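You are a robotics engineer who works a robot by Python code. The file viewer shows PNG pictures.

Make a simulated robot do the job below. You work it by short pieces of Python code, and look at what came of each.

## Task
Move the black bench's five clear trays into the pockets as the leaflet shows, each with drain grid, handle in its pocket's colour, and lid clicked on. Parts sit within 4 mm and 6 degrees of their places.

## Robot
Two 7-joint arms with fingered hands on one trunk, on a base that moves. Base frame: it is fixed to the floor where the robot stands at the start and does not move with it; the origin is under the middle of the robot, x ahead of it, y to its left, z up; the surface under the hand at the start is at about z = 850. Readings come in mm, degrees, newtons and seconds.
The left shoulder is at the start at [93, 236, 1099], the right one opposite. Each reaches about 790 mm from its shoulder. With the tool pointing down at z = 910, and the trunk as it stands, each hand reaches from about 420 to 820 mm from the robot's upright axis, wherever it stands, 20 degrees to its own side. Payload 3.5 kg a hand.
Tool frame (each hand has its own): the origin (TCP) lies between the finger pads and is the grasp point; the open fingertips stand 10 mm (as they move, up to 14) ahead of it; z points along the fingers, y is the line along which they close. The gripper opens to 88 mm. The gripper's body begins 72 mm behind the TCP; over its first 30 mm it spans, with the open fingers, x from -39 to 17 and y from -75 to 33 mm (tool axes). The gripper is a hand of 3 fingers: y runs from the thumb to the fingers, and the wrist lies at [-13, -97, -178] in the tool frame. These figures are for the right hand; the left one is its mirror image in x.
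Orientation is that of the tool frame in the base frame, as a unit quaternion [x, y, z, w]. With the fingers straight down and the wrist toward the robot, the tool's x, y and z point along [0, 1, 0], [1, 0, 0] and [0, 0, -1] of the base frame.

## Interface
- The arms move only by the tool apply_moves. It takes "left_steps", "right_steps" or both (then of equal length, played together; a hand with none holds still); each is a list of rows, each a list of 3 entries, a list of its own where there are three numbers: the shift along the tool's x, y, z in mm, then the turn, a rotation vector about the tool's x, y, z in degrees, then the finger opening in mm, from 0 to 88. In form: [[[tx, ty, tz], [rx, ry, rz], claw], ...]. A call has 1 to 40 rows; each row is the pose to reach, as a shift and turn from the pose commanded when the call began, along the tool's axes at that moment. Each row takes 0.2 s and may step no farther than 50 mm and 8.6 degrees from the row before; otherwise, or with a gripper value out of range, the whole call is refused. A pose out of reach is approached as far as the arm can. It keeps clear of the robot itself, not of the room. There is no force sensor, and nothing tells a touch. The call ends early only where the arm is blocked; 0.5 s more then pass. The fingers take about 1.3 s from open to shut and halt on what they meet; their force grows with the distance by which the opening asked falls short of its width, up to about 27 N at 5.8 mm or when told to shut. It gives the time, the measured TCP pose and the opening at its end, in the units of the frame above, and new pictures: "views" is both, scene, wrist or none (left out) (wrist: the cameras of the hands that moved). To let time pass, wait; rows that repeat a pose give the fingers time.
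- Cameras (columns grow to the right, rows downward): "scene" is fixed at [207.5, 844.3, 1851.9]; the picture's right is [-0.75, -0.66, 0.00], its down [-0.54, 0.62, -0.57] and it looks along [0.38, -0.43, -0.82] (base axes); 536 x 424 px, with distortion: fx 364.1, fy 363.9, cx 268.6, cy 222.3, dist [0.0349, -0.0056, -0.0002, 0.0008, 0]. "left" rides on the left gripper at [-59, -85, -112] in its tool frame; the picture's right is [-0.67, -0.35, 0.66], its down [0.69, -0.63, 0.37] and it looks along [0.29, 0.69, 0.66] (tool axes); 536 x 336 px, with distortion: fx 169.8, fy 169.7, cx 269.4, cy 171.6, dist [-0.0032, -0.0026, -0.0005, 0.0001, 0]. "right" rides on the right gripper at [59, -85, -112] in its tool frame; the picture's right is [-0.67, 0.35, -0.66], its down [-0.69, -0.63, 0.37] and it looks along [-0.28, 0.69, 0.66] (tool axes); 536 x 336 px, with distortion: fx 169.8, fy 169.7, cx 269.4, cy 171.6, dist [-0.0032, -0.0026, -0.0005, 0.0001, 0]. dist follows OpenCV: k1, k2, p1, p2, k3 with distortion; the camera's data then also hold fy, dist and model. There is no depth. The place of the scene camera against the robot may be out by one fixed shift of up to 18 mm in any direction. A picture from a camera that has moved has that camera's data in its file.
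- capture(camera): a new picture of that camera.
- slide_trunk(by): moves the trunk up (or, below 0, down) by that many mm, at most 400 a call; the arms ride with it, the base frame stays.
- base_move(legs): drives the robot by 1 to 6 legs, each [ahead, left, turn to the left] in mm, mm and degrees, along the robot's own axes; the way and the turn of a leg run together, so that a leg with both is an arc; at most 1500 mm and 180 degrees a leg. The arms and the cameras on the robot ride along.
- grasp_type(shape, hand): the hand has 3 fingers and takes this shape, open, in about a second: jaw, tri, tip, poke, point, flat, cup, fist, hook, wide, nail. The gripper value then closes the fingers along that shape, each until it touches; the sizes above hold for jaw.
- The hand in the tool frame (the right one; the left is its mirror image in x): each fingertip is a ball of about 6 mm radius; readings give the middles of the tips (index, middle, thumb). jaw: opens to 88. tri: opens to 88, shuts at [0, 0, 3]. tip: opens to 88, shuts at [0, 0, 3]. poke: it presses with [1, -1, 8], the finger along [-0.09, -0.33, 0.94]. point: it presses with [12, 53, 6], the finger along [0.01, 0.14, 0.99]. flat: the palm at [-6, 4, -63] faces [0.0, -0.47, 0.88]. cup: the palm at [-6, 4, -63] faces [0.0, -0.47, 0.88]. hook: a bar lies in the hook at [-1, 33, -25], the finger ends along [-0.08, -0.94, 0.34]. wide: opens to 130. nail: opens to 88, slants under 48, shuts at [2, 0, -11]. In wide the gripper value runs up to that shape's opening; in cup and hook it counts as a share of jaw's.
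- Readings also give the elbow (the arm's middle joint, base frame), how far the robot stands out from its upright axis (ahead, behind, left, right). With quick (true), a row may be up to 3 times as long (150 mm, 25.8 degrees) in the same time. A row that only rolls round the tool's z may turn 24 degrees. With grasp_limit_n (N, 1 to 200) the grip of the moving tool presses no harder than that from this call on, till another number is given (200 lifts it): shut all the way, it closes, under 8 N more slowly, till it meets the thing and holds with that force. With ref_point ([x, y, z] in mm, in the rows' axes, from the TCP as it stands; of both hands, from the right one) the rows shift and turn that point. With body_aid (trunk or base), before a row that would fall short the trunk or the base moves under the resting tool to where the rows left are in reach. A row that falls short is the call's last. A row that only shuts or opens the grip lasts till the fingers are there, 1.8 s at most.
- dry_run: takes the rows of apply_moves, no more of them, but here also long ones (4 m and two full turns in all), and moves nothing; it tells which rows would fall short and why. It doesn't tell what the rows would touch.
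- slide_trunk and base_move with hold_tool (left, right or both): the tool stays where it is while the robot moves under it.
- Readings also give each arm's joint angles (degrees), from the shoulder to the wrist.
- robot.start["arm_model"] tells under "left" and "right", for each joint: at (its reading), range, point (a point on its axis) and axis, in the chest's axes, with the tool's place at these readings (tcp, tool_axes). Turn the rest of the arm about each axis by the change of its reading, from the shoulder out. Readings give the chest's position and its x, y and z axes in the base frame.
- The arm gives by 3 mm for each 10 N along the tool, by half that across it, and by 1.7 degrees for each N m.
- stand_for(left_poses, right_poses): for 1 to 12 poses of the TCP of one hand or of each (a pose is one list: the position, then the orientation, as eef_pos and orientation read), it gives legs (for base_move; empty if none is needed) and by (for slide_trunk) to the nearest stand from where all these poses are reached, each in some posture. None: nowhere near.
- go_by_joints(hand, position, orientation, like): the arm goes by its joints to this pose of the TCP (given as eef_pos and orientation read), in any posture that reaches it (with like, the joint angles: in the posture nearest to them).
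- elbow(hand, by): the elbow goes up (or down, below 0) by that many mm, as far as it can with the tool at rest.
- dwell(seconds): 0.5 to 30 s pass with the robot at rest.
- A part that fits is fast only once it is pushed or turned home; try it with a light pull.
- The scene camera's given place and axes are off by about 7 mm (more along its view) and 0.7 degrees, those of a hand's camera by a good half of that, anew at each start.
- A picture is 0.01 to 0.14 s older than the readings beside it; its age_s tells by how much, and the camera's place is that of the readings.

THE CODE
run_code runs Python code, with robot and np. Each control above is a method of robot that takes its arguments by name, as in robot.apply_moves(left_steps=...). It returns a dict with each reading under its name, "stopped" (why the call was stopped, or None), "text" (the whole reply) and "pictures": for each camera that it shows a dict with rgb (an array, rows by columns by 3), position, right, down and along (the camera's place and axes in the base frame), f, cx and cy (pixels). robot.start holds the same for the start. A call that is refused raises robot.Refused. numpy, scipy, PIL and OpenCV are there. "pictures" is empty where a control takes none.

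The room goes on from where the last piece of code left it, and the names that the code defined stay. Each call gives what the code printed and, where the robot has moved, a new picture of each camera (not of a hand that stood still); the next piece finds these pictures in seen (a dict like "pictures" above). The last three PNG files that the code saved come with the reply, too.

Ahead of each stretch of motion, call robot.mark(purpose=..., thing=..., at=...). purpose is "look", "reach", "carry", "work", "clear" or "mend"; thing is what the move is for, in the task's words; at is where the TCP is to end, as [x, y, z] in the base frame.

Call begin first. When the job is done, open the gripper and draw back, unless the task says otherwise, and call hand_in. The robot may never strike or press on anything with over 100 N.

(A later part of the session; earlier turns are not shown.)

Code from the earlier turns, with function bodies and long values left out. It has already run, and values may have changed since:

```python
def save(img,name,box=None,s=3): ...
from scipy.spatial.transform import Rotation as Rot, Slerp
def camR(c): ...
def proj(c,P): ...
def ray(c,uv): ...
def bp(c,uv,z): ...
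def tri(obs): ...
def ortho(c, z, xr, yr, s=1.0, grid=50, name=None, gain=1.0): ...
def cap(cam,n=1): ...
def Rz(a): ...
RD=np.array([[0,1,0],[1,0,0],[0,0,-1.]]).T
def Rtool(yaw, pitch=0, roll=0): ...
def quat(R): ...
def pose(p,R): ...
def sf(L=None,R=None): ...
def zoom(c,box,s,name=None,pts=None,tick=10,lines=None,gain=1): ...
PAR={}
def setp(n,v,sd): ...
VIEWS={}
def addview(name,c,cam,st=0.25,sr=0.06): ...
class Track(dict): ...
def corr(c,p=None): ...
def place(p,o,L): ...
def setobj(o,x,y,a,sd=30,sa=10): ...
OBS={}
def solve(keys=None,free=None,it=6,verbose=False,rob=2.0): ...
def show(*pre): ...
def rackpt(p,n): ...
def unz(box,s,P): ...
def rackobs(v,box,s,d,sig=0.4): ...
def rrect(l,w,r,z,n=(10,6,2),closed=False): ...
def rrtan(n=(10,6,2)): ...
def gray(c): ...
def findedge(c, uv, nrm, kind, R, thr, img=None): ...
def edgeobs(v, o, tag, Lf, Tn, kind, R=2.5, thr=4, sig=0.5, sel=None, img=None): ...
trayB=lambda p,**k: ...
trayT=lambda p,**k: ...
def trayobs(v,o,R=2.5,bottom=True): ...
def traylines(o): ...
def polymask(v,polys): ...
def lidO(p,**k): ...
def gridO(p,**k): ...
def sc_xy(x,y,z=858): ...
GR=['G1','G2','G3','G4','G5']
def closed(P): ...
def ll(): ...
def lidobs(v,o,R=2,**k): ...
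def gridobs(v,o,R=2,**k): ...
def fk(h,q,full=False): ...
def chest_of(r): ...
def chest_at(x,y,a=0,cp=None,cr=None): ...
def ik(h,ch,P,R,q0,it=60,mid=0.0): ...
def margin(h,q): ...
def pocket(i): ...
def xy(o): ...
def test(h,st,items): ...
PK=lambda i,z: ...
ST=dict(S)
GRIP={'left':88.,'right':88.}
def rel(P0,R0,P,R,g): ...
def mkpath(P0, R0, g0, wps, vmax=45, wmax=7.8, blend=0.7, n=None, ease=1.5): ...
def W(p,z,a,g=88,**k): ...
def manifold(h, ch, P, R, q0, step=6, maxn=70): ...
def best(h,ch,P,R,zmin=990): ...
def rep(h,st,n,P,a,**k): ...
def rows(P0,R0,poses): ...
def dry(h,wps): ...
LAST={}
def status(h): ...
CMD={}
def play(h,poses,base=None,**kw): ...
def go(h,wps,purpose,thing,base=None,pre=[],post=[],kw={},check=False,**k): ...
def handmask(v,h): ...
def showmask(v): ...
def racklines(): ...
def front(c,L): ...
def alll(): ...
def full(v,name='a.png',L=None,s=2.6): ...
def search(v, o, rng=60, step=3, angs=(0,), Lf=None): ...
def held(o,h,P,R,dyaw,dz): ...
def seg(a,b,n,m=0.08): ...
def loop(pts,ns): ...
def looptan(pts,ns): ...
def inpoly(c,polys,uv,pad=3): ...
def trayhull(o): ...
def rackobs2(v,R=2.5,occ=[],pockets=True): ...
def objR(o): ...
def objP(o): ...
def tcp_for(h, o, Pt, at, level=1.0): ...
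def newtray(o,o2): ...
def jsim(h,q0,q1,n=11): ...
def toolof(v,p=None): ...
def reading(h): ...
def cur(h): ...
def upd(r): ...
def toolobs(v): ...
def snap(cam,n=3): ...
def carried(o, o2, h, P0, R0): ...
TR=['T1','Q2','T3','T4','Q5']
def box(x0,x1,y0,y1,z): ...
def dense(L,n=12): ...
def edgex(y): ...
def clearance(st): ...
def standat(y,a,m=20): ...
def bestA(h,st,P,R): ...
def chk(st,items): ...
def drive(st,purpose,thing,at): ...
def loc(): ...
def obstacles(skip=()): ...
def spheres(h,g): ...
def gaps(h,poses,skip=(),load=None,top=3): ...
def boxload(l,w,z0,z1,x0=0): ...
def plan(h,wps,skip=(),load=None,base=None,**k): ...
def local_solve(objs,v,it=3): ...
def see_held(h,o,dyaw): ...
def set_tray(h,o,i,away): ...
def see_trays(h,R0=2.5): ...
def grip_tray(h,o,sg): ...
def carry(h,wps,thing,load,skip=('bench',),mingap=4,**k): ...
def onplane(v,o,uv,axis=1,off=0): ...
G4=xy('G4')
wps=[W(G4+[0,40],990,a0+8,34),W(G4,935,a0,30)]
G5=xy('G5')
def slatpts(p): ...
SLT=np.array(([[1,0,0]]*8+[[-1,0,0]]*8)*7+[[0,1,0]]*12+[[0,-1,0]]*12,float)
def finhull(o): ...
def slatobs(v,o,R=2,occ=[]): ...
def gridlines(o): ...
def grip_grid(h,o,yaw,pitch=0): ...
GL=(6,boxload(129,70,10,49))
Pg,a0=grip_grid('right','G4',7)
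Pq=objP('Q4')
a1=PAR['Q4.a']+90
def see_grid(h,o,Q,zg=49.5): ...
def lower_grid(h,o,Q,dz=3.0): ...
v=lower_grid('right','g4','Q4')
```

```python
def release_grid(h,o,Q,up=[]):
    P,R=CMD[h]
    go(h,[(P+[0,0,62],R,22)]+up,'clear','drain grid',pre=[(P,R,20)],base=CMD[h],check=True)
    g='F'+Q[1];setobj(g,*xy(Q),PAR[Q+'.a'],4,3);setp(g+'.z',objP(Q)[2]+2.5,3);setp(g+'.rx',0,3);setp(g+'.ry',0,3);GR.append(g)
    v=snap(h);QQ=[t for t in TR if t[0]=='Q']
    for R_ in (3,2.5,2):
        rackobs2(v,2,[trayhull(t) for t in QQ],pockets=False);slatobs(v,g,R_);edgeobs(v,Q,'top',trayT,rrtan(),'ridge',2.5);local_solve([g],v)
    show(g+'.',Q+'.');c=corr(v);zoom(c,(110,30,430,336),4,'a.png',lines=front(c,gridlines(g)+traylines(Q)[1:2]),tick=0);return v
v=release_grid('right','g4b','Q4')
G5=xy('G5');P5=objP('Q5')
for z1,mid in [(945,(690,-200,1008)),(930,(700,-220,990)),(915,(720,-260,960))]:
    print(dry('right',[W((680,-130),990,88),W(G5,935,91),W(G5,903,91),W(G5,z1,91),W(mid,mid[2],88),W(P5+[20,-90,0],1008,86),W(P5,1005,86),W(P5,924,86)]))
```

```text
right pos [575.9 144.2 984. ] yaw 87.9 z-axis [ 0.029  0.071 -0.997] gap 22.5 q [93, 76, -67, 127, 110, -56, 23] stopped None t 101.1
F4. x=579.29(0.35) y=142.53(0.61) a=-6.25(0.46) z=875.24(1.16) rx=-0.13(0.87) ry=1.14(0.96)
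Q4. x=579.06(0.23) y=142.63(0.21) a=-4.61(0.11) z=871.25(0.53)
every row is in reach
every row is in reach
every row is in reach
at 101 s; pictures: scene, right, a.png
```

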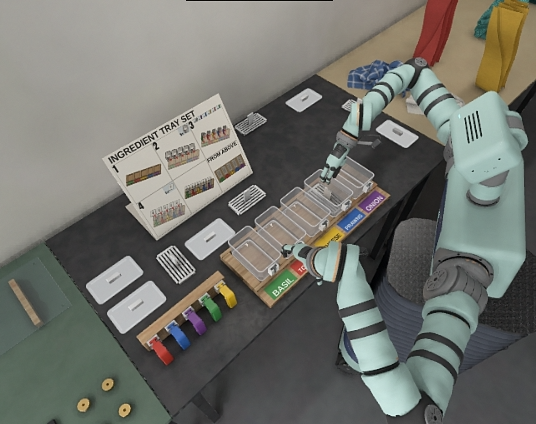

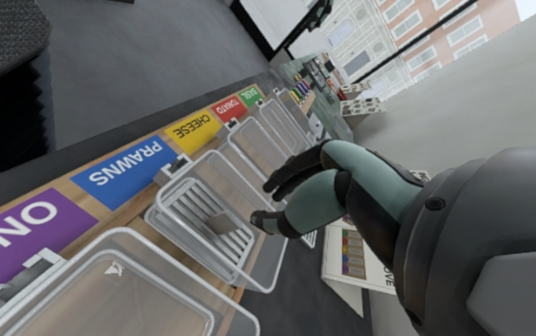

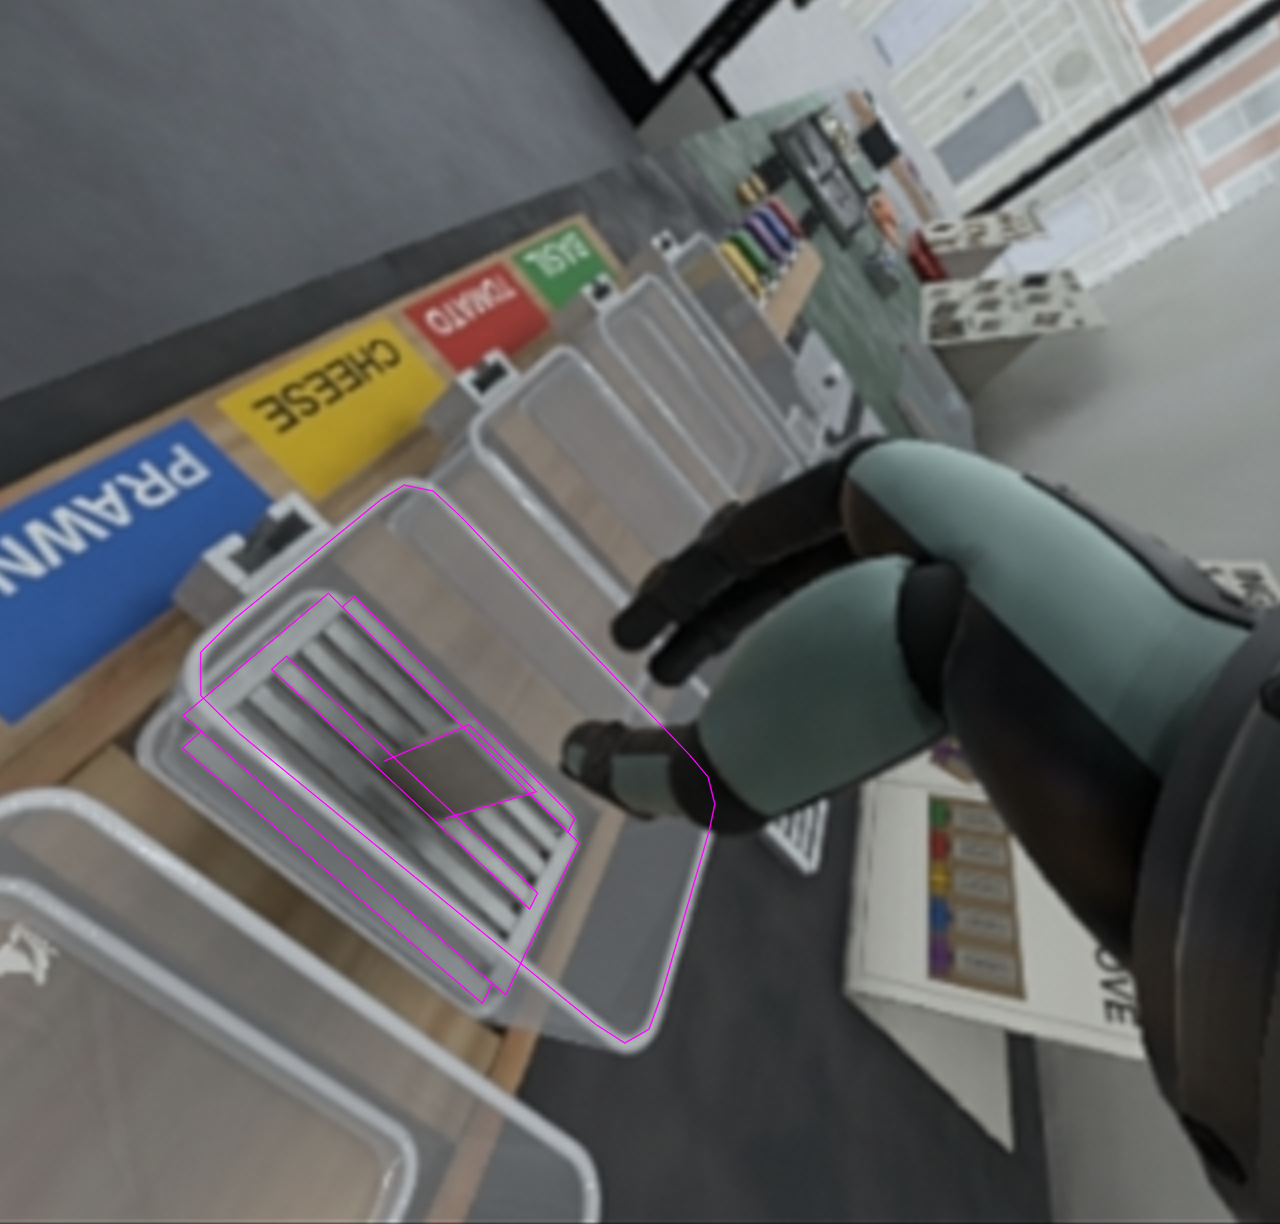

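```python
G5=xy('G5');a0=PAR['G5.a']+90
wps=[W((680,-130),990,89,30),W(G5+[-10,30],955,a0,30),W(G5,935,a0,30)]
plan('right',wps)
go('right',wps,'reach','drain grid',check=True)
v=snap('right');full(v)
```

```text
14 rows every row is in reach [('G5f', (np.float64(24.7), 13, 8)), ('Q4', (np.float64(33.7), 0, 8)), ('Q5', (np.float64(34.9), 1, 8))]
right pos [ 772.6 -344.7  934.8] yaw 90.8 z-axis [-0.002 -0.    -1.   ] gap 30.4 q [55, 76, -4, 30, 150, -147, -42] stopped None t 106.6
at 107 s; pictures: scene, right, a.png
```

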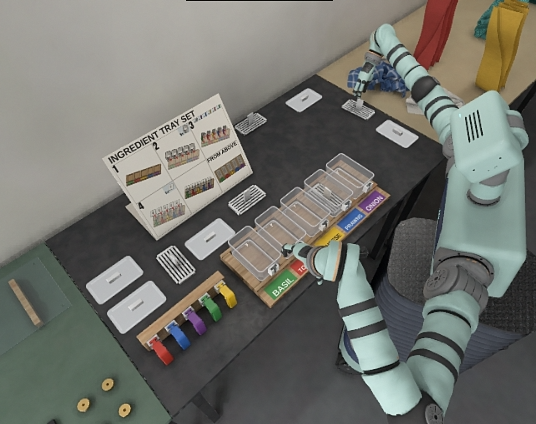

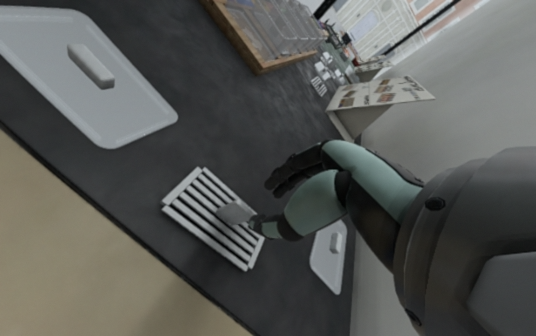

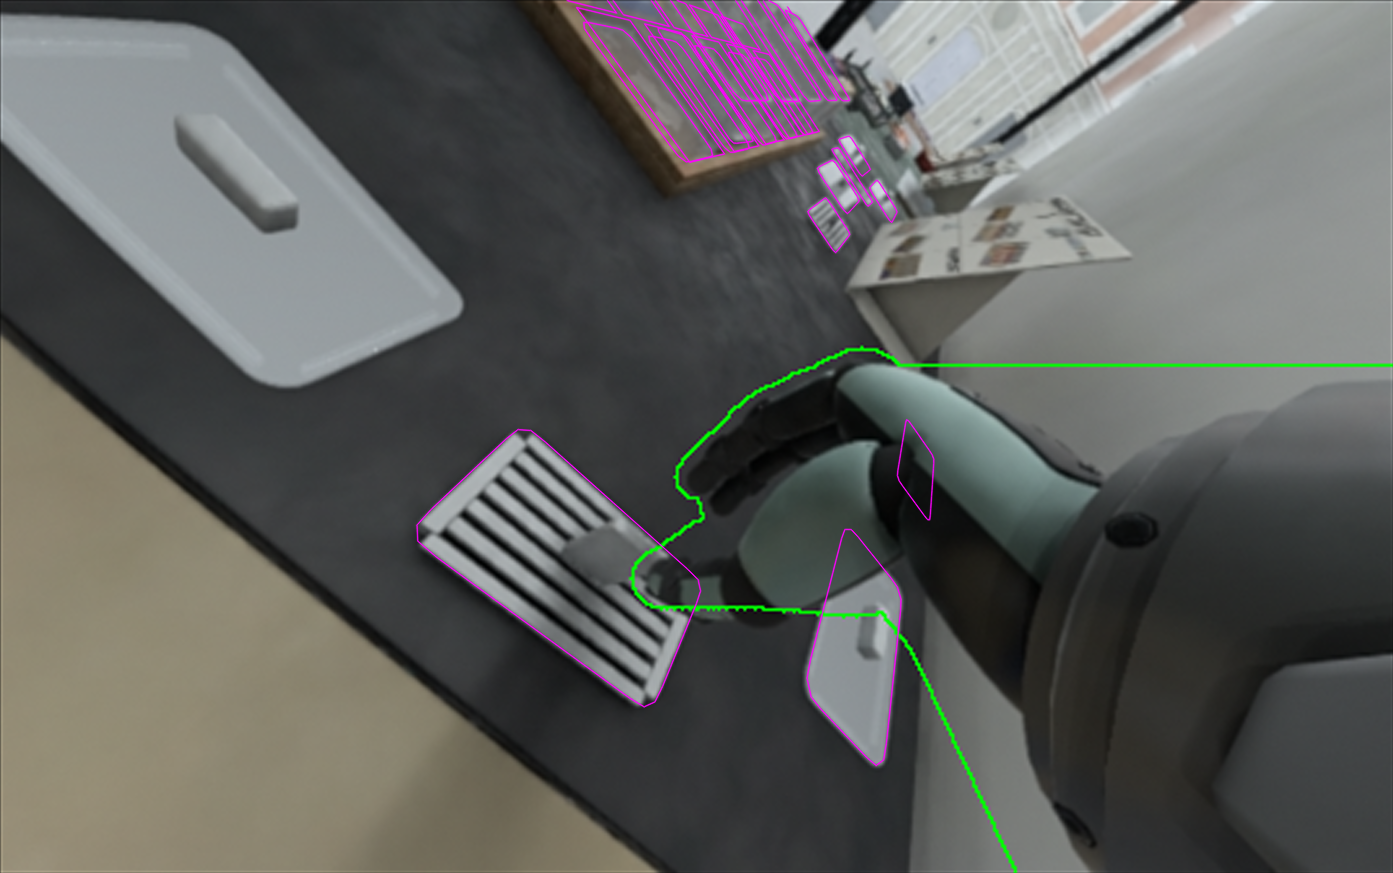

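```python
vL5=v
Pg,a0=grip_grid('right','G5',91);Pq=objP('Q5');a1=PAR['Q5.a']+90
carry('right',[W(Pg,935,a0,0),W((690,-200),1000,a0-2,0),W(Pq+[20,-70,0],1008,a1,0),W(Pq,998,a1,0)],'drain grid',GL,skip=('bench',))
v=see_grid('right','g5','Q5')
```

```text
G5. x=770.61(0.47) y=-344.44(0.38) a=0.53(0.22)
r34. t0=0.20(0.50) r0=-0.06(0.12) t1=-0.33(0.49) r1=-0.06(0.12) t2=-0.13(0.45) r2=0.02(0.14)
right pos [ 769.2 -345.3  901.6] yaw 90.8 z-axis [-0.002 -0.    -1.   ] gap 3.0 q [49, 75, -1, 31, 146, -141, -47] stopped None t 109.1
[[4.4, 7.0, 2.9], [-8.8, 6.1, 3.0], [-0.7, -7.9, 2.2]]
13 rows every row is in reach [('Q5', (np.float64(6.0), 12, 19)), ('Q5s', (np.float64(13.0), 12, 83)), ('Q4', (np.float64(28.5), 12, 27))]
right pos [570.1  34.3 995.6] yaw 86.1 z-axis [-0.002 -0.002 -1.   ] gap 1.4 q [50, 78, -14, 132, 127, -88, 24] stopped None t 112.9
g5. x=572.19(0.29) y=30.10(0.53) a=-6.76(0.39) z=947.69(0.88) rx=-4.40(0.65) ry=0.57(0.70)
Q5. x=569.57(0.22) y=34.62(0.21) a=-4.21(0.10) z=870.98(0.54)
r35. t0=-0.38(0.32) r0=-0.07(0.05) t1=0.18(0.26) r1=0.08(0.05) t2=0.73(0.22) r2=0.02(0.06)
at 113 s; pictures: scene, right, a.png
```

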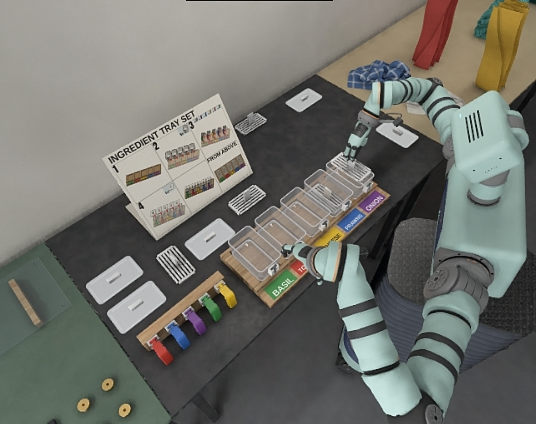

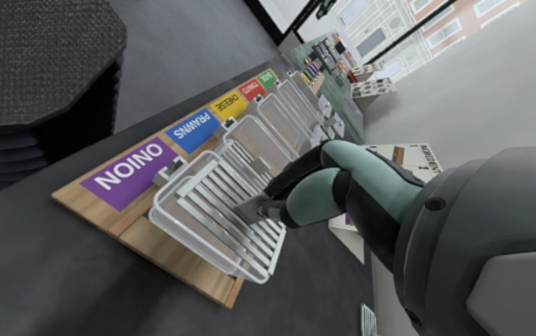

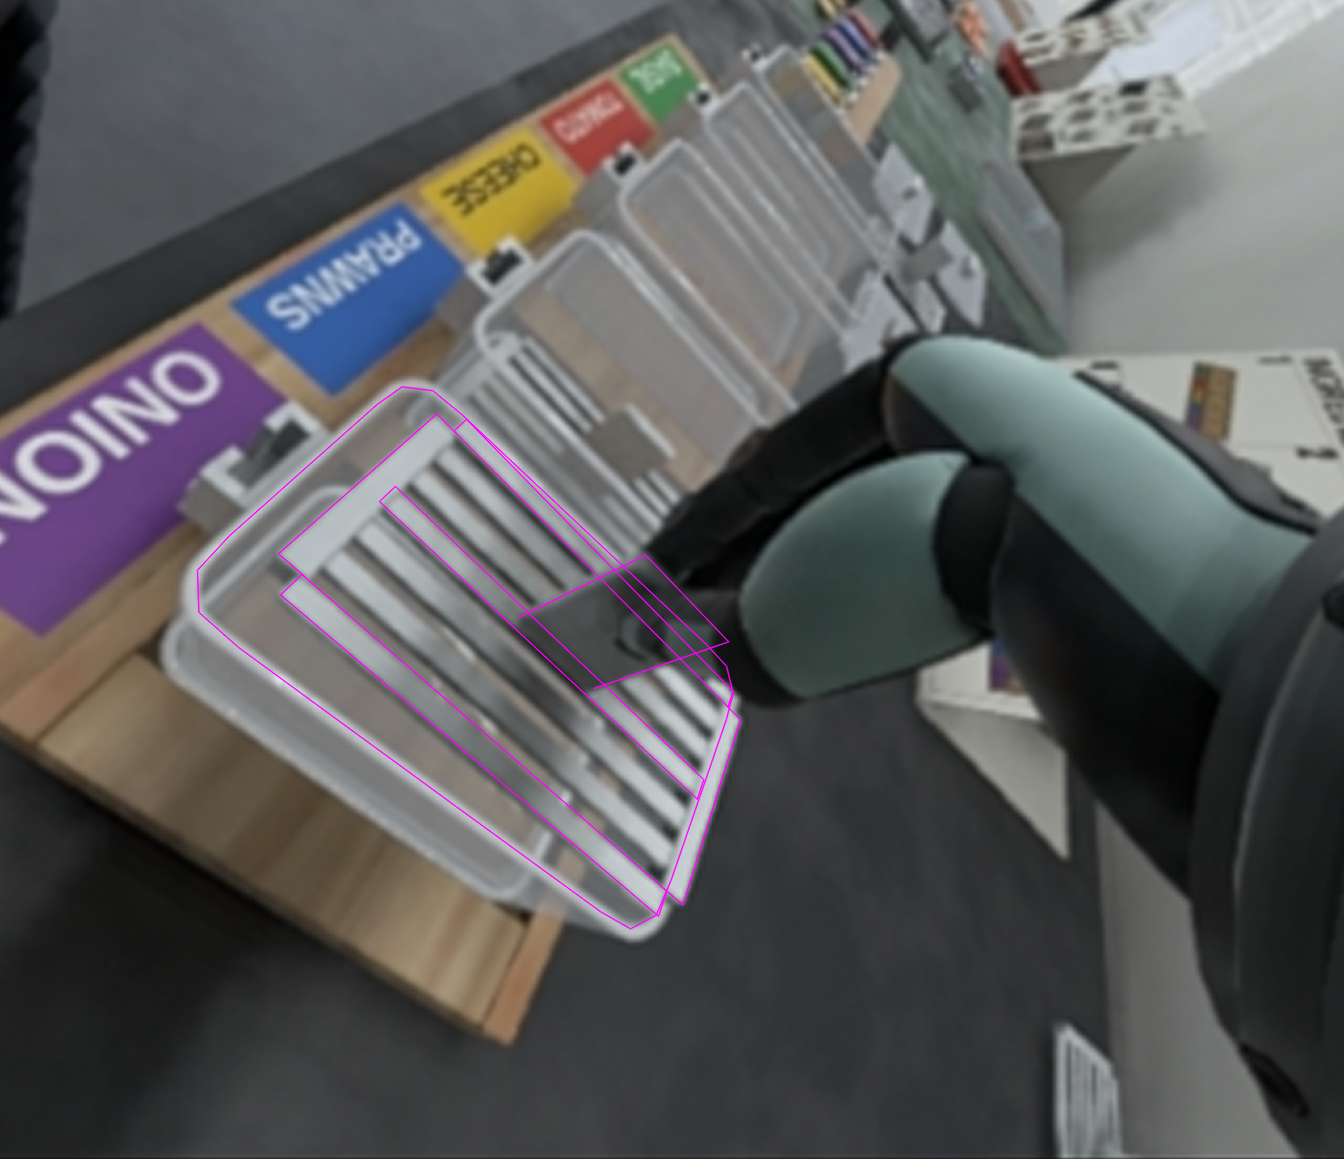

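```python
def lower_grid(h,o,Q,dz=2.0):
    P0_,R0_=cur(h);Pe,Re=tcp_for(h,o,objP(Q)+[0,0,dz],PAR[Q+'.a'])
    go(h,[(np.r_[Pe[:2],P0_[2]-8],Re,0),(Pe,Re,0)],'carry','drain grid',vmax=16,wmax=4,blend=0.5,ease=1.5,check=True)
    v=snap(h);carried(o,o+'b',h,P0_,R0_);QQ=[t for t in TR if t[0]=='Q']
    for R_ in (3,2.5,2):
        rackobs2(v,2,[trayhull(t) for t in QQ],pockets=False);slatobs(v,o+'b',R_);edgeobs(v,Q,'top',trayT,rrtan(),'ridge',2.5);local_solve([o+'b'],v)
    show(o+'b.',Q+'.');c=corr(v);zoom(c,(110,30,430,336),4,'b.png',lines=front(c,gridlines(o+'b')+traylines(Q)[1:2]),tick=0)
    assert PAR[o+'b.z']-PAR[Q+'.z']<6
    return v
v=lower_grid('right','g5','Q5')
v=release_grid('right','g5b','Q5')
```

```text
right pos [566.3  34.  921.6] yaw 88.8 z-axis [ 0.009  0.072 -0.997] gap 1.2 q [33, 70, -10, 134, 114, -82, 13] stopped None t 114.7
g5b. x=569.75(0.28) y=34.78(0.58) a=-7.08(0.58) z=870.18(0.75) rx=3.71(0.81) ry=-5.73(0.90)
Q5. x=569.57(0.22) y=34.62(0.21) a=-4.21(0.10) z=870.98(0.54)
right pos [566.6  34.9 983.7] yaw 88.5 z-axis [ 0.011  0.07  -0.997] gap 21.8 q [42, 76, -8, 133, 125, -84, 18] stopped None t 116.8
F5. x=569.93(0.34) y=33.75(0.63) a=-6.41(0.47) z=873.69(1.18) rx=0.49(0.88) ry=0.58(0.99)
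Q5. x=569.57(0.22) y=34.62(0.21) a=-4.21(0.10) z=870.98(0.54)
at 117 s; pictures: scene, right, b.png, a.png
```

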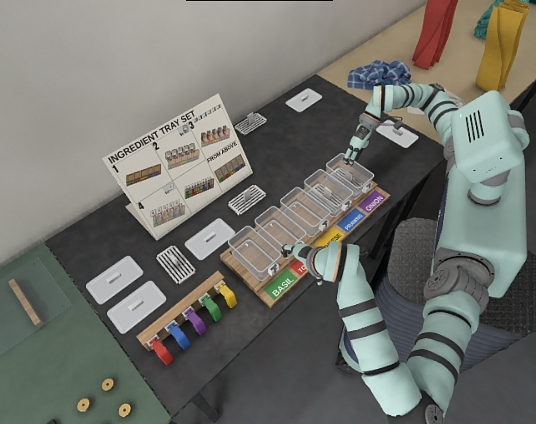

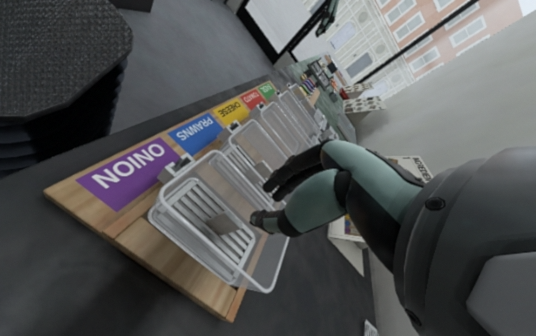

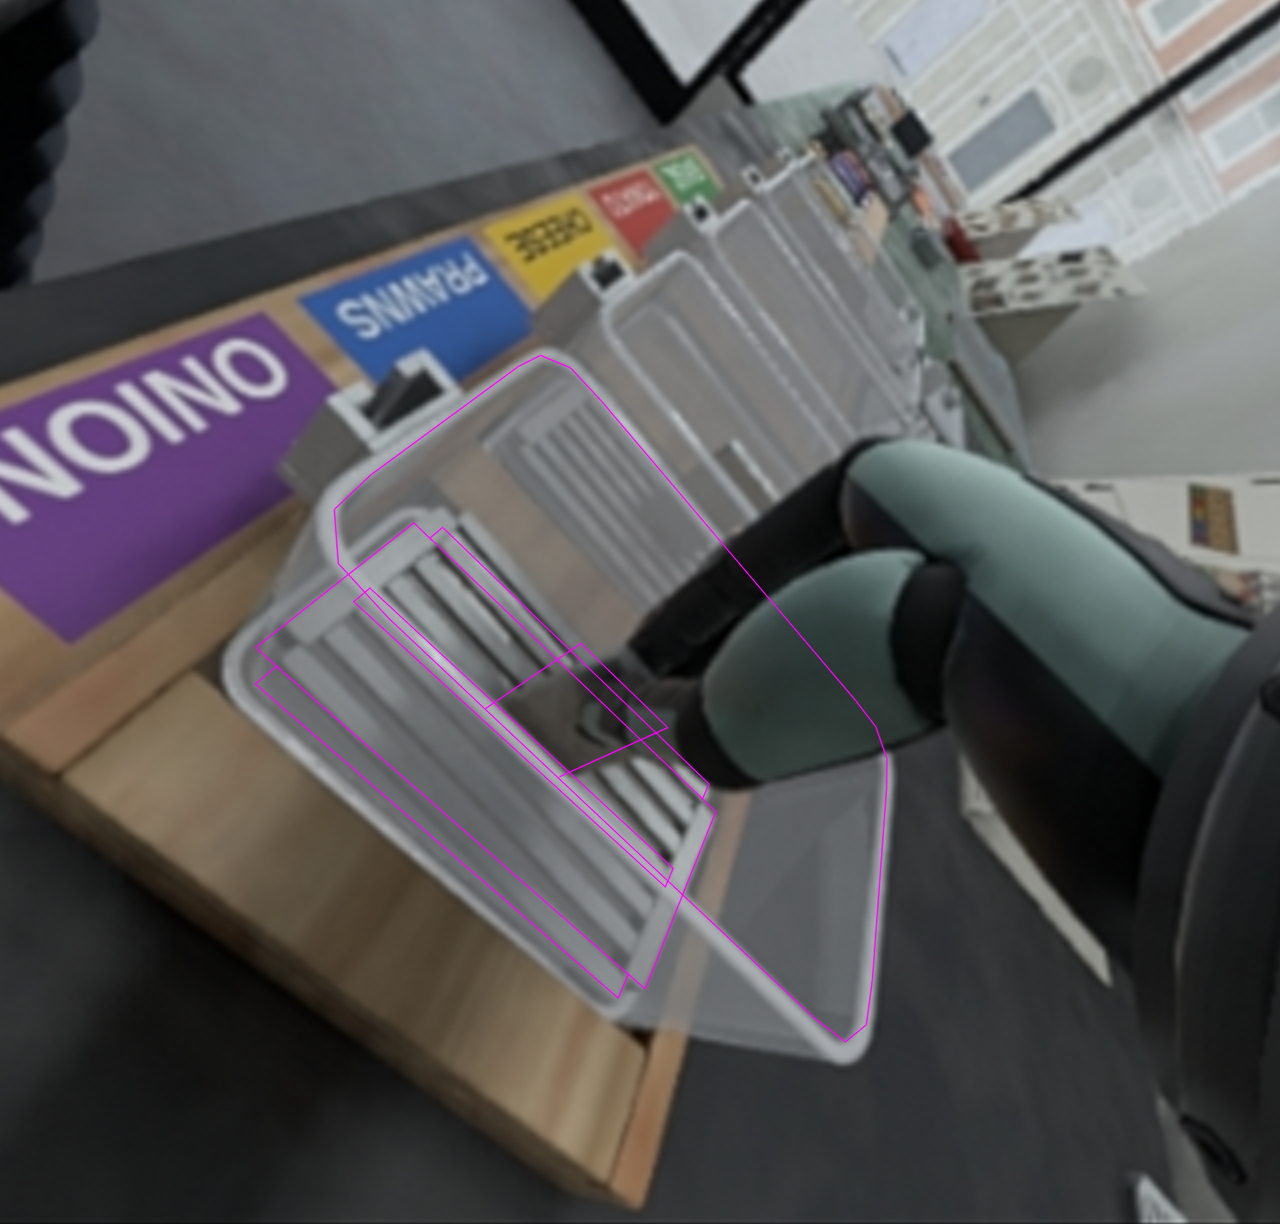

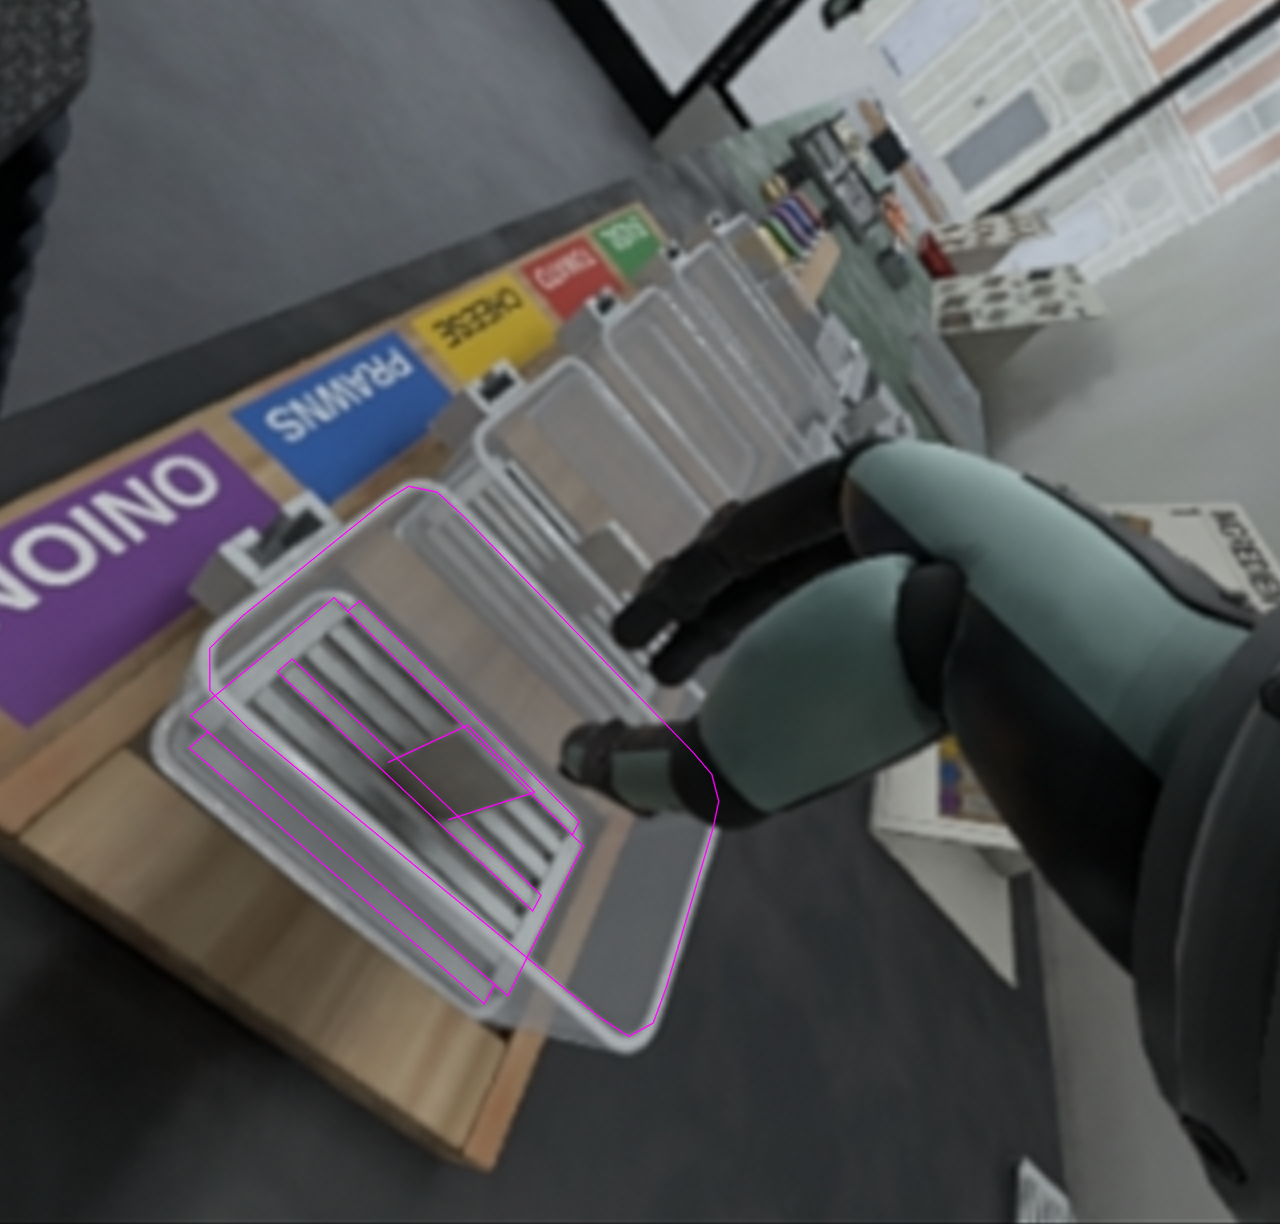

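```python
r=drive(standat(50,43,22),'reach','drain grid',[*xy('G3').round(),935])
G3=xy('G3');a0=PAR['G3.a']-90;Pq=objP('Q3')
for pit in (-5,-8,-12):
    print(pit,dry('right',[W((800,70),1000,30,30),W(G3+[-25,0],945,a0,30,pitch=pit),W(G3,903,a0,30,pitch=pit),W(G3+[-15,0],940,a0,30,pitch=pit),W((800,80),1000,30),W(Pq,1000,88),W(Pq,921,88,pitch=4.5)]))
```

```text
leg [-16. -14.] -> [127.7, 47.4, 43.1] stopped None clear 18
left pos [ 243.2  542.9 1058.5] yaw 15.1 z-axis [ 0.003 -0.002 -1.   ] gap 95.9 q [38, 97, 4, 128, 125, -86, 48] stopped None t 118.5
right pos [542.2 179.3 983.7] yaw 110.7 z-axis [-0.015  0.072 -0.997] gap 21.8 q [42, 76, -8, 133, 125, -84, 18] stopped None t 118.5
-5 every row is in reach
-8 every row is in reach
-12 every row is in reach
at 119 s; pictures: scene, right, left
```

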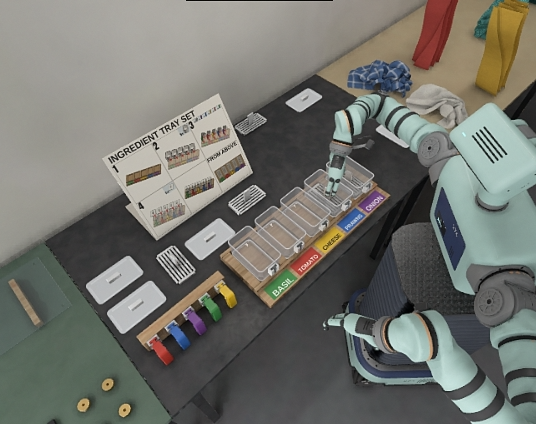

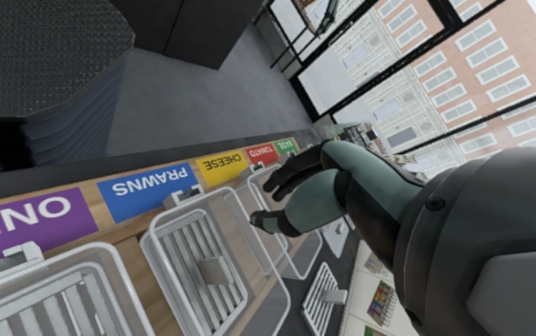

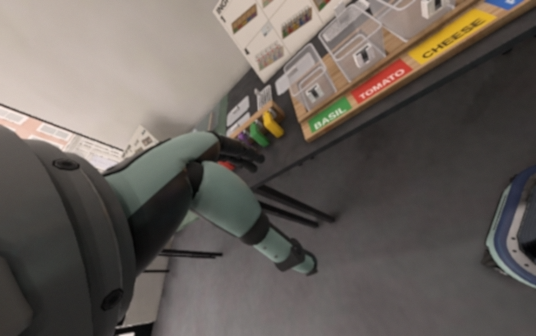

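```python
vsock=snap('right',4);print('cabinet corner',bp(corr(vsock),(218,68),0).round(),bp(corr(vsock),(162,55),0).round(),ST['left_elbow'])
wps=[W((800,70),1000,30,30),W(G3+[-25,0],950,a0,30,pitch=-5),W(G3+[-3,0],933,a0,30,pitch=-5)]
plan('right',wps)
go('right',wps,'reach','drain grid',check=True)
v=snap('right');full(v)
c=corr(v);print('wall foot',bp(c,[(230,75),(262,118),(180,10)],PAR['tz']).round())
```

```text
cabinet corner [-761. 1670.    0.] [-774. 1051.    0.] [-127.7, 539.3, 1145.8]
18 rows every row is in reach [('wall', (np.float64(21.8), 17, 2)), ('G3f', (np.float64(23.0), 17, 0)), ('Q4', (np.float64(35.2), 0, 8))]
right pos [1046.3   18.4  933.4] yaw -5.0 z-axis [ 0.092 -0.005 -0.996] gap 29.4 q [72, 64, -27, 32, 61, -72, 50] stopped None t 123.3
wall foot [[1329.  148.  853.]
 [1300.   41.  853.]
 [1364.  295.  853.]]
at 123 s; pictures: scene, right, a.png
```

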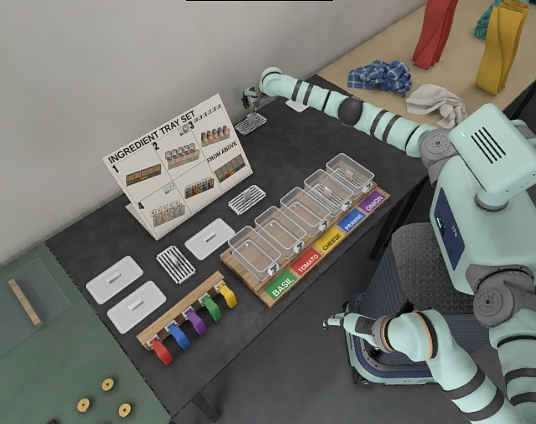

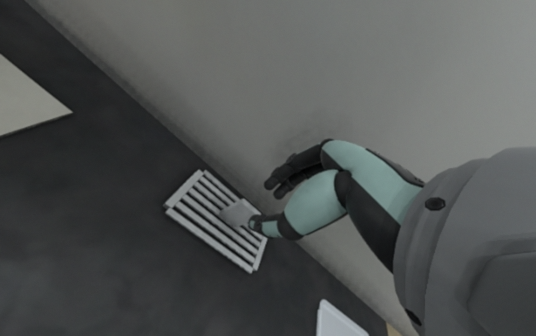

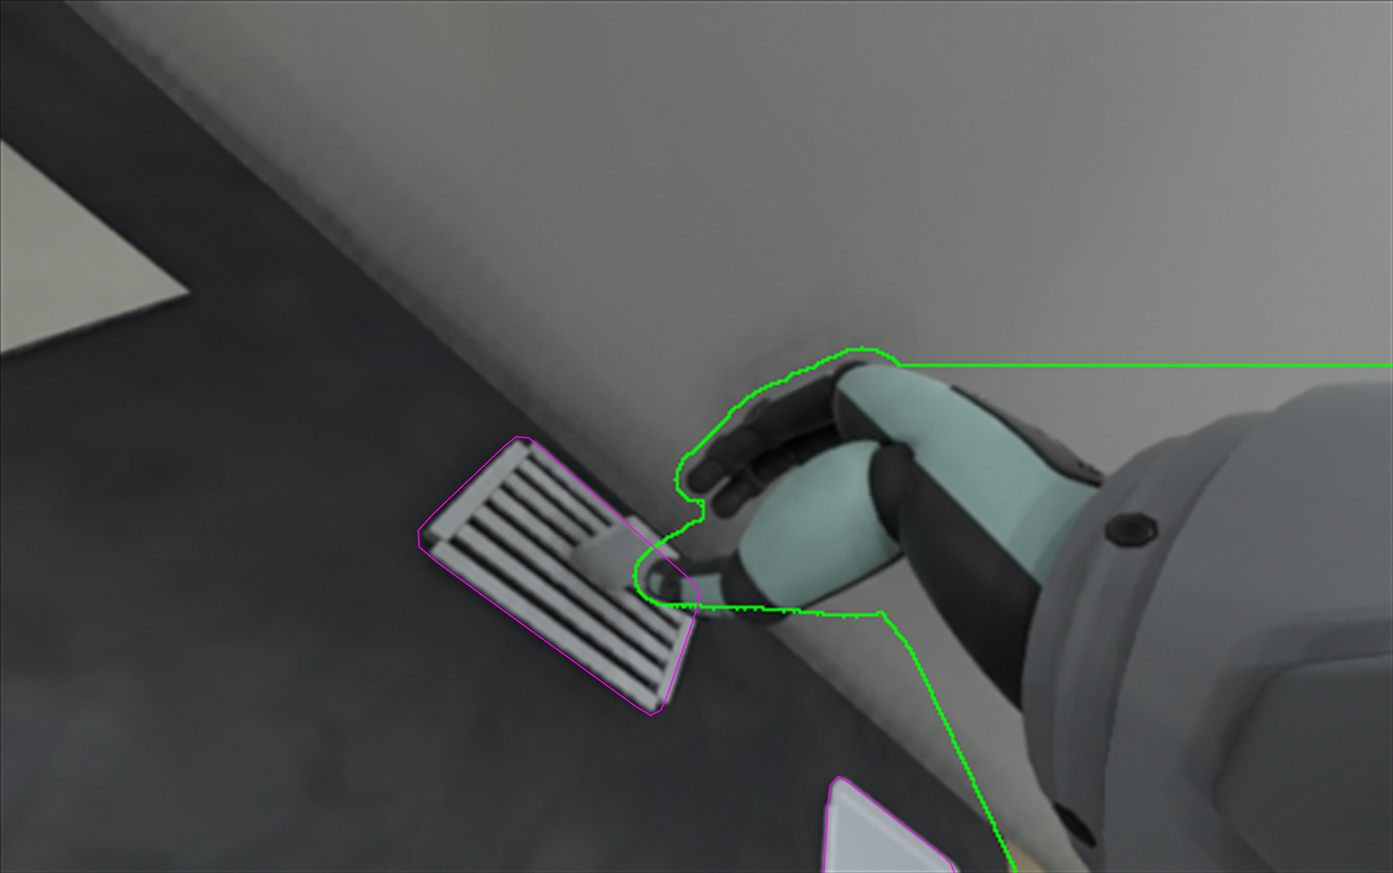

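```python
for R_ in (3,2): gridobs(v,'G3',R_);local_solve(['G3'],v)
show('G3.');GRIP['right']=26
Pg,a0=grip_grid('right','G3',-5,-5);Pq=objP('Q3');a1=PAR['Q3.a']+90+2.5
carry('right',[W(Pg+[-12,0,0],940,a0,0,pitch=-5),W((820,70),1000,a0+35,0),W(Pq+[50,-40,0],1010,a1-8,0,pitch=-4),W(Pq,998,a1,0,pitch=-4.5)],'drain grid',GL,skip=('bench',))
print(cur('right')[1][:,2])
def see_grid(h,o,Q,zg=49.5):
    v=snap(h);P,R=cur(h);sx=1 if h=='right' else -1
    # usual seat of a grid in this pinch: rolled 4.5 deg and turned 2.8 deg
    Ro=R@RD.T@Rz(-sx*90)@Rz(-sx*2.8)@Rot.from_euler('x',-sx*4.5,degrees=True).as_matrix()
    a=np.degrees(np.arctan2(Ro[1,0],Ro[0,0]));rv=np.degrees(Rot.from_matrix(Rz(-a)@Ro).as_rotvec());c=P+R@[-sx*1.7,-4.3,48]
    setobj(o,c[0],c[1],a,3,3);setp(o+'.z',c[2],2.5);setp(o+'.rx',rv[0],3);setp(o+'.ry',rv[1],3)
    QQ=[t for t in TR if t[0]=='Q']
    for R_ in (2.5,2,2):
        rackobs2(v,2,[trayhull(t) for t in QQ],pockets=False);slatobs(v,o,R_)
        for t in QQ: edgeobs(v,t,'top',trayT,rrtan(),'ridge',2.5,sel=~inpoly(corr(v),[place(PAR,o,gridO(PAR)),finhull(o)],proj(corr(v),place(PAR,t,trayT(PAR))),1))
        local_solve([o],v)
    show(o+'.',Q+'.',v+'.');c=corr(v);zoom(c,(110,60,430,336),4.2,'a.png',lines=front(c,gridlines(o)+traylines(Q)[1:2]),tick=0);return v
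v=see_grid('right','g3','Q3')
```

```text
G3. x=1049.68(0.56) y=16.33(0.53) a=85.39(0.40)
G3. x=1049.47(0.54) y=16.45(0.51) a=85.48(0.23)
r39. t0=-0.70(0.51) r0=-0.02(0.13) t1=-0.31(0.51) r1=0.13(0.13) t2=-0.26(0.48) r2=-0.04(0.14)
right pos [1048.9   17.2  902.1] yaw -4.5 z-axis [ 0.082 -0.012 -0.997] gap 2.1 q [73, 60, -28, 25, 60, -66, 46] stopped None t 126.1
[[4.5, 4.4, 3.1], [-11.3, 3.4, 3.5], [-0.6, -8.3, 2.3]]
16 rows every row is in reach [('Q3', (np.float64(3.3), 15, 19)), ('Q3s', (np.float64(12.2), 15, 81)), ('Q4', (np.float64(12.7), 10, 79))]
Traceback (most recent call last):
  File "code58", line 5, in <module>
    carry('right',[W(Pg+[-12,0,0],940,a0,0,pitch=-5),W((820,70),1000,a0+35,0),W(Pq+[50,-40,0],1010,a1-8,0,pitch=-4),W(Pq,998,a1,0,pitch=-4.5)],'drain grid',GL,skip=('bench',))
    ~~~~~^^^^^^^^^^^^^^^^^^^^^^^^^^^^^^^^^^^^^^^^^^^^^^^^^^^^^^^^^^^^^^^^^^^^^^^^^^^^^^^^^^^^^^^^^^^^^^^^^^^^^^^^^^^^^^^^^^^^^^^^^^^^^^^^^^^^^^^^^^^^^^^^^^^^^^^^^^^^^^^^^^^^^^
  File "code44", line 12, in carry
    assert gaps(h,ps,skip,load)[0][1][0]>mingap
           ^^^^^^^^^^^^^^^^^^^^^^^^^^^^^^^^^^^^
AssertionError
at 126 s; pictures: scene, right
```

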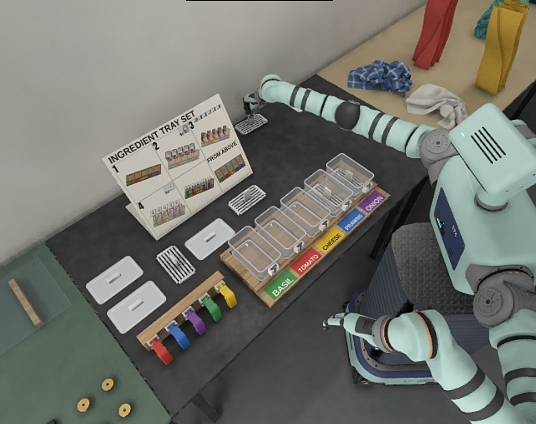

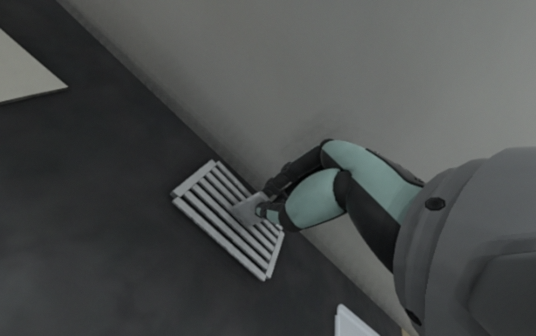

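```python
carry('right',[W(Pg+[-12,0,0],940,a0,0,pitch=-5),W((820,70),1000,a0+35,0),W(Pq+[50,-40,0],1010,a1-8,0,pitch=-4),W(Pq,1001,a1,0,pitch=-4.5)],'drain grid',GL,skip=('bench',))
def see_grid(h,o,Q,zg=49.5):
    v=snap(h);P,R=cur(h);sx=1 if h=='right' else -1
    # usual seat of a grid in this pinch: rolled 4.5 deg and turned 2.8 deg
    Ro=R@RD.T@Rz(-sx*90)@Rz(-sx*2.8)@Rot.from_euler('x',-sx*4.5,degrees=True).as_matrix()
    a=np.degrees(np.arctan2(Ro[1,0],Ro[0,0]));rv=np.degrees(Rot.from_matrix(Rz(-a)@Ro).as_rotvec());c=P+R@[-sx*1.7,-4.3,48]
    setobj(o,c[0],c[1],a,3,3);setp(o+'.z',c[2],2.5);setp(o+'.rx',rv[0],3);setp(o+'.ry',rv[1],3)
    QQ=[t for t in TR if t[0]=='Q']
    for R_ in (2.5,2,2):
        rackobs2(v,2,[trayhull(t) for t in QQ],pockets=False);slatobs(v,o,R_)
        for t in QQ: edgeobs(v,t,'top',trayT,rrtan(),'ridge',2.5,sel=~inpoly(corr(v),[place(PAR,o,gridO(PAR)),finhull(o)],proj(corr(v),place(PAR,t,trayT(PAR))),1))
        local_solve([o],v)
    show(o+'.',Q+'.',v+'.');c=corr(v);zoom(c,(110,60,430,336),4.2,'a.png',lines=front(c,gridlines(o)+traylines(Q)[1:2]),tick=0);return v
v=see_grid('right','g3','Q3')
```

```text
16 rows every row is in reach [('Q3', (np.float64(6.3), 15, 19)), ('Q4', (np.float64(12.7), 10, 79)), ('Q3s', (np.float64(14.8), 15, 81))]
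right pos [ 587.2  255.7 1002.4] yaw 89.1 z-axis [ 0.003  0.072 -0.997] gap 2.3 q [60, 67, -23, 124, 108, -90, 44] stopped None t 129.8
g3. x=586.31(0.24) y=252.05(0.54) a=-2.47(0.42) z=953.73(0.79) rx=-2.49(0.60) ry=0.54(0.66)
Q3. x=587.20(0.23) y=253.82(0.23) a=-3.33(0.15) z=871.13(0.52)
r40. t0=-1.00(0.32) r0=0.10(0.06) t1=0.20(0.27) r1=0.04(0.06) t2=0.41(0.18) r2=-0.05(0.06)
at 130 s; pictures: scene, right, a.png
```

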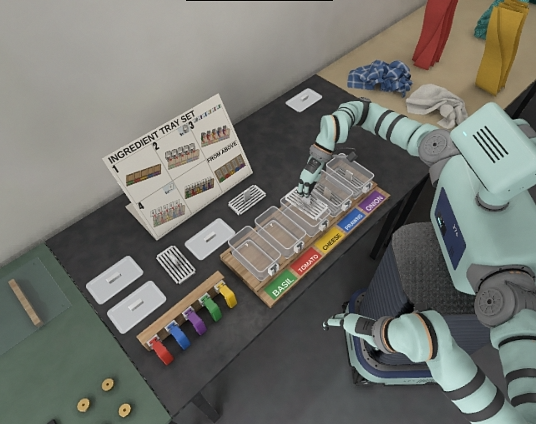

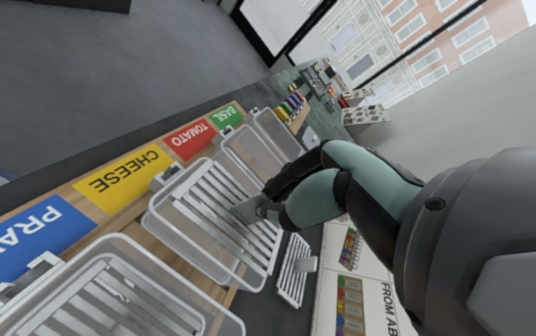

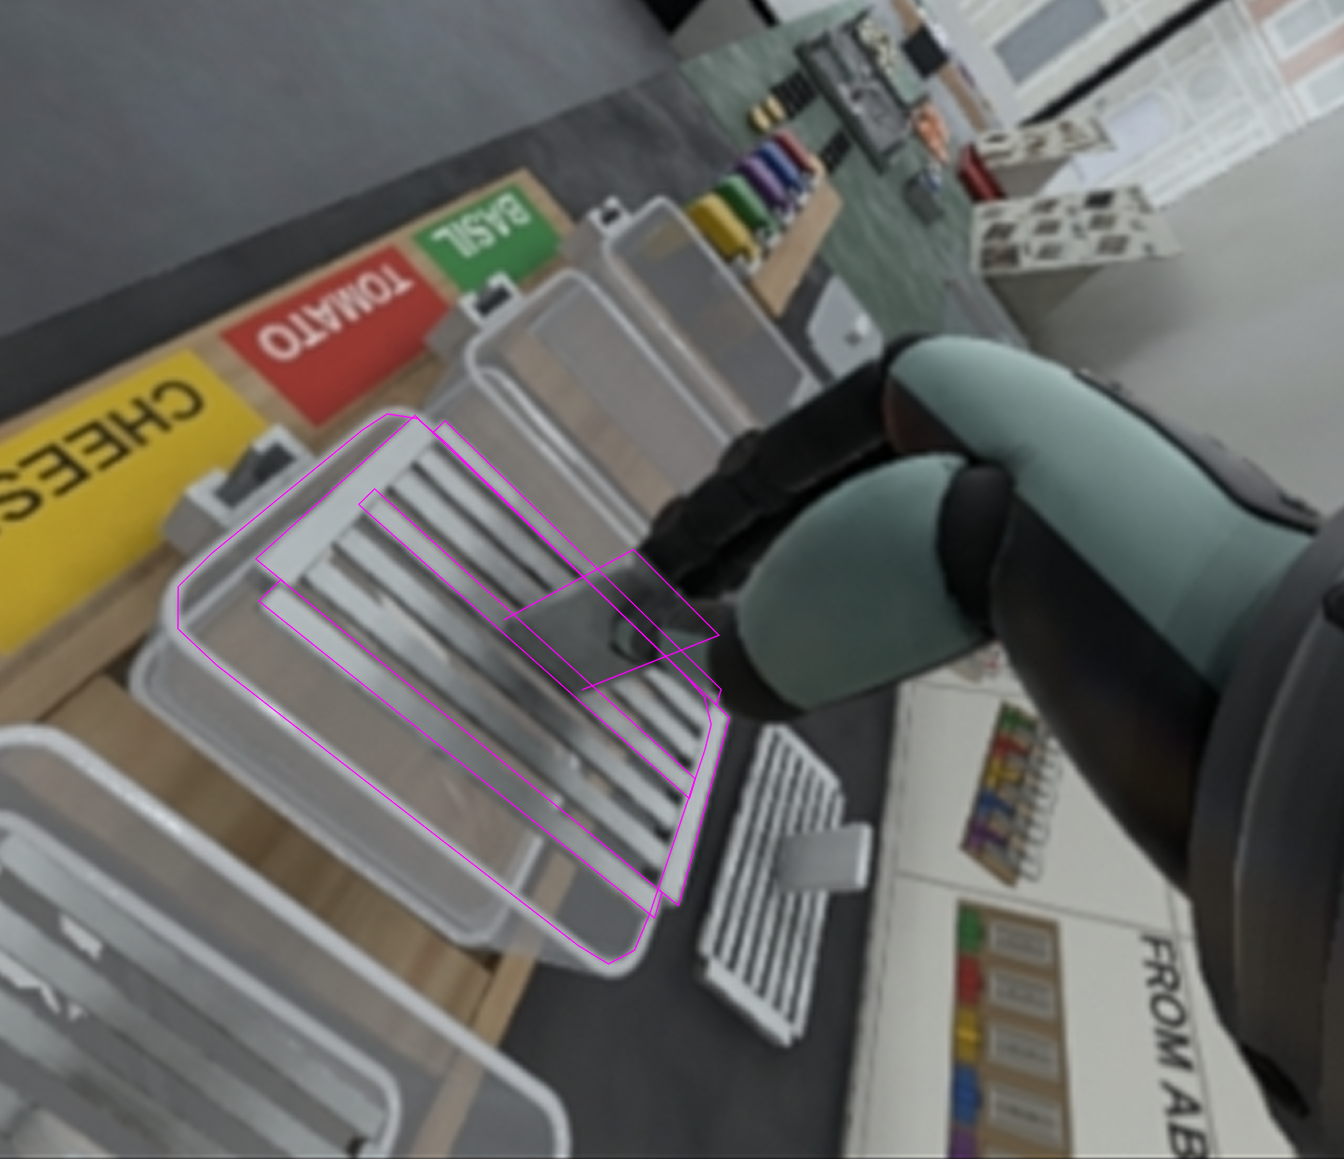

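```python
v=lower_grid('right','g3','Q3')
v=release_grid('right','g3b','Q3')
G2=xy('G2');a0=PAR['G2.a']-90
wps=[W((720,290),995,35,30,pitch=-5),W(G2+[-12,0],960,a0,30,pitch=-5),W(G2+[-3,0],933,a0,30,pitch=-5)]
ps=plan('right',wps)
Pq=objP('Q2');print(dry('right',wps+[W(G2,903,a0,pitch=-5),W(G2,1000,a0,pitch=-5),W(Pq,1000,86,pitch=-5),W(Pq,921,86,pitch=-5)]))
```

```text
right pos [585.2 256.2 923.2] yaw 88.3 z-axis [ 0.018  0.118 -0.993] gap 2.1 q [46, 62, -22, 127, 91, -82, 39] stopped None t 131.5
g3b. x=587.75(0.27) y=254.34(0.61) a=-6.09(0.44) z=874.74(0.78) rx=0.24(0.59) ry=0.84(0.65)
Q3. x=587.20(0.23) y=253.82(0.23) a=-3.33(0.15) z=871.13(0.52)
right pos [588.2 255.9 982.5] yaw 88.3 z-axis [ 0.012  0.122 -0.993] gap 20.0 q [54, 66, -20, 126, 102, -87, 43] stopped None t 134.2
F3. x=588.07(0.31) y=254.98(0.63) a=-6.01(0.47) z=874.34(1.08) rx=0.15(0.79) ry=0.94(0.91)
Q3. x=587.20(0.23) y=253.82(0.23) a=-3.33(0.15) z=871.13(0.52)
15 rows every row is in reach [('G2f', (np.float64(23.0), 14, 4)), ('Q3', (np.float64(31.2), 0, 8)), ('F3f', (np.float64(45.5), 0, 8))]
every row is in reach
at 134 s; pictures: scene, right, b.png, a.png
```

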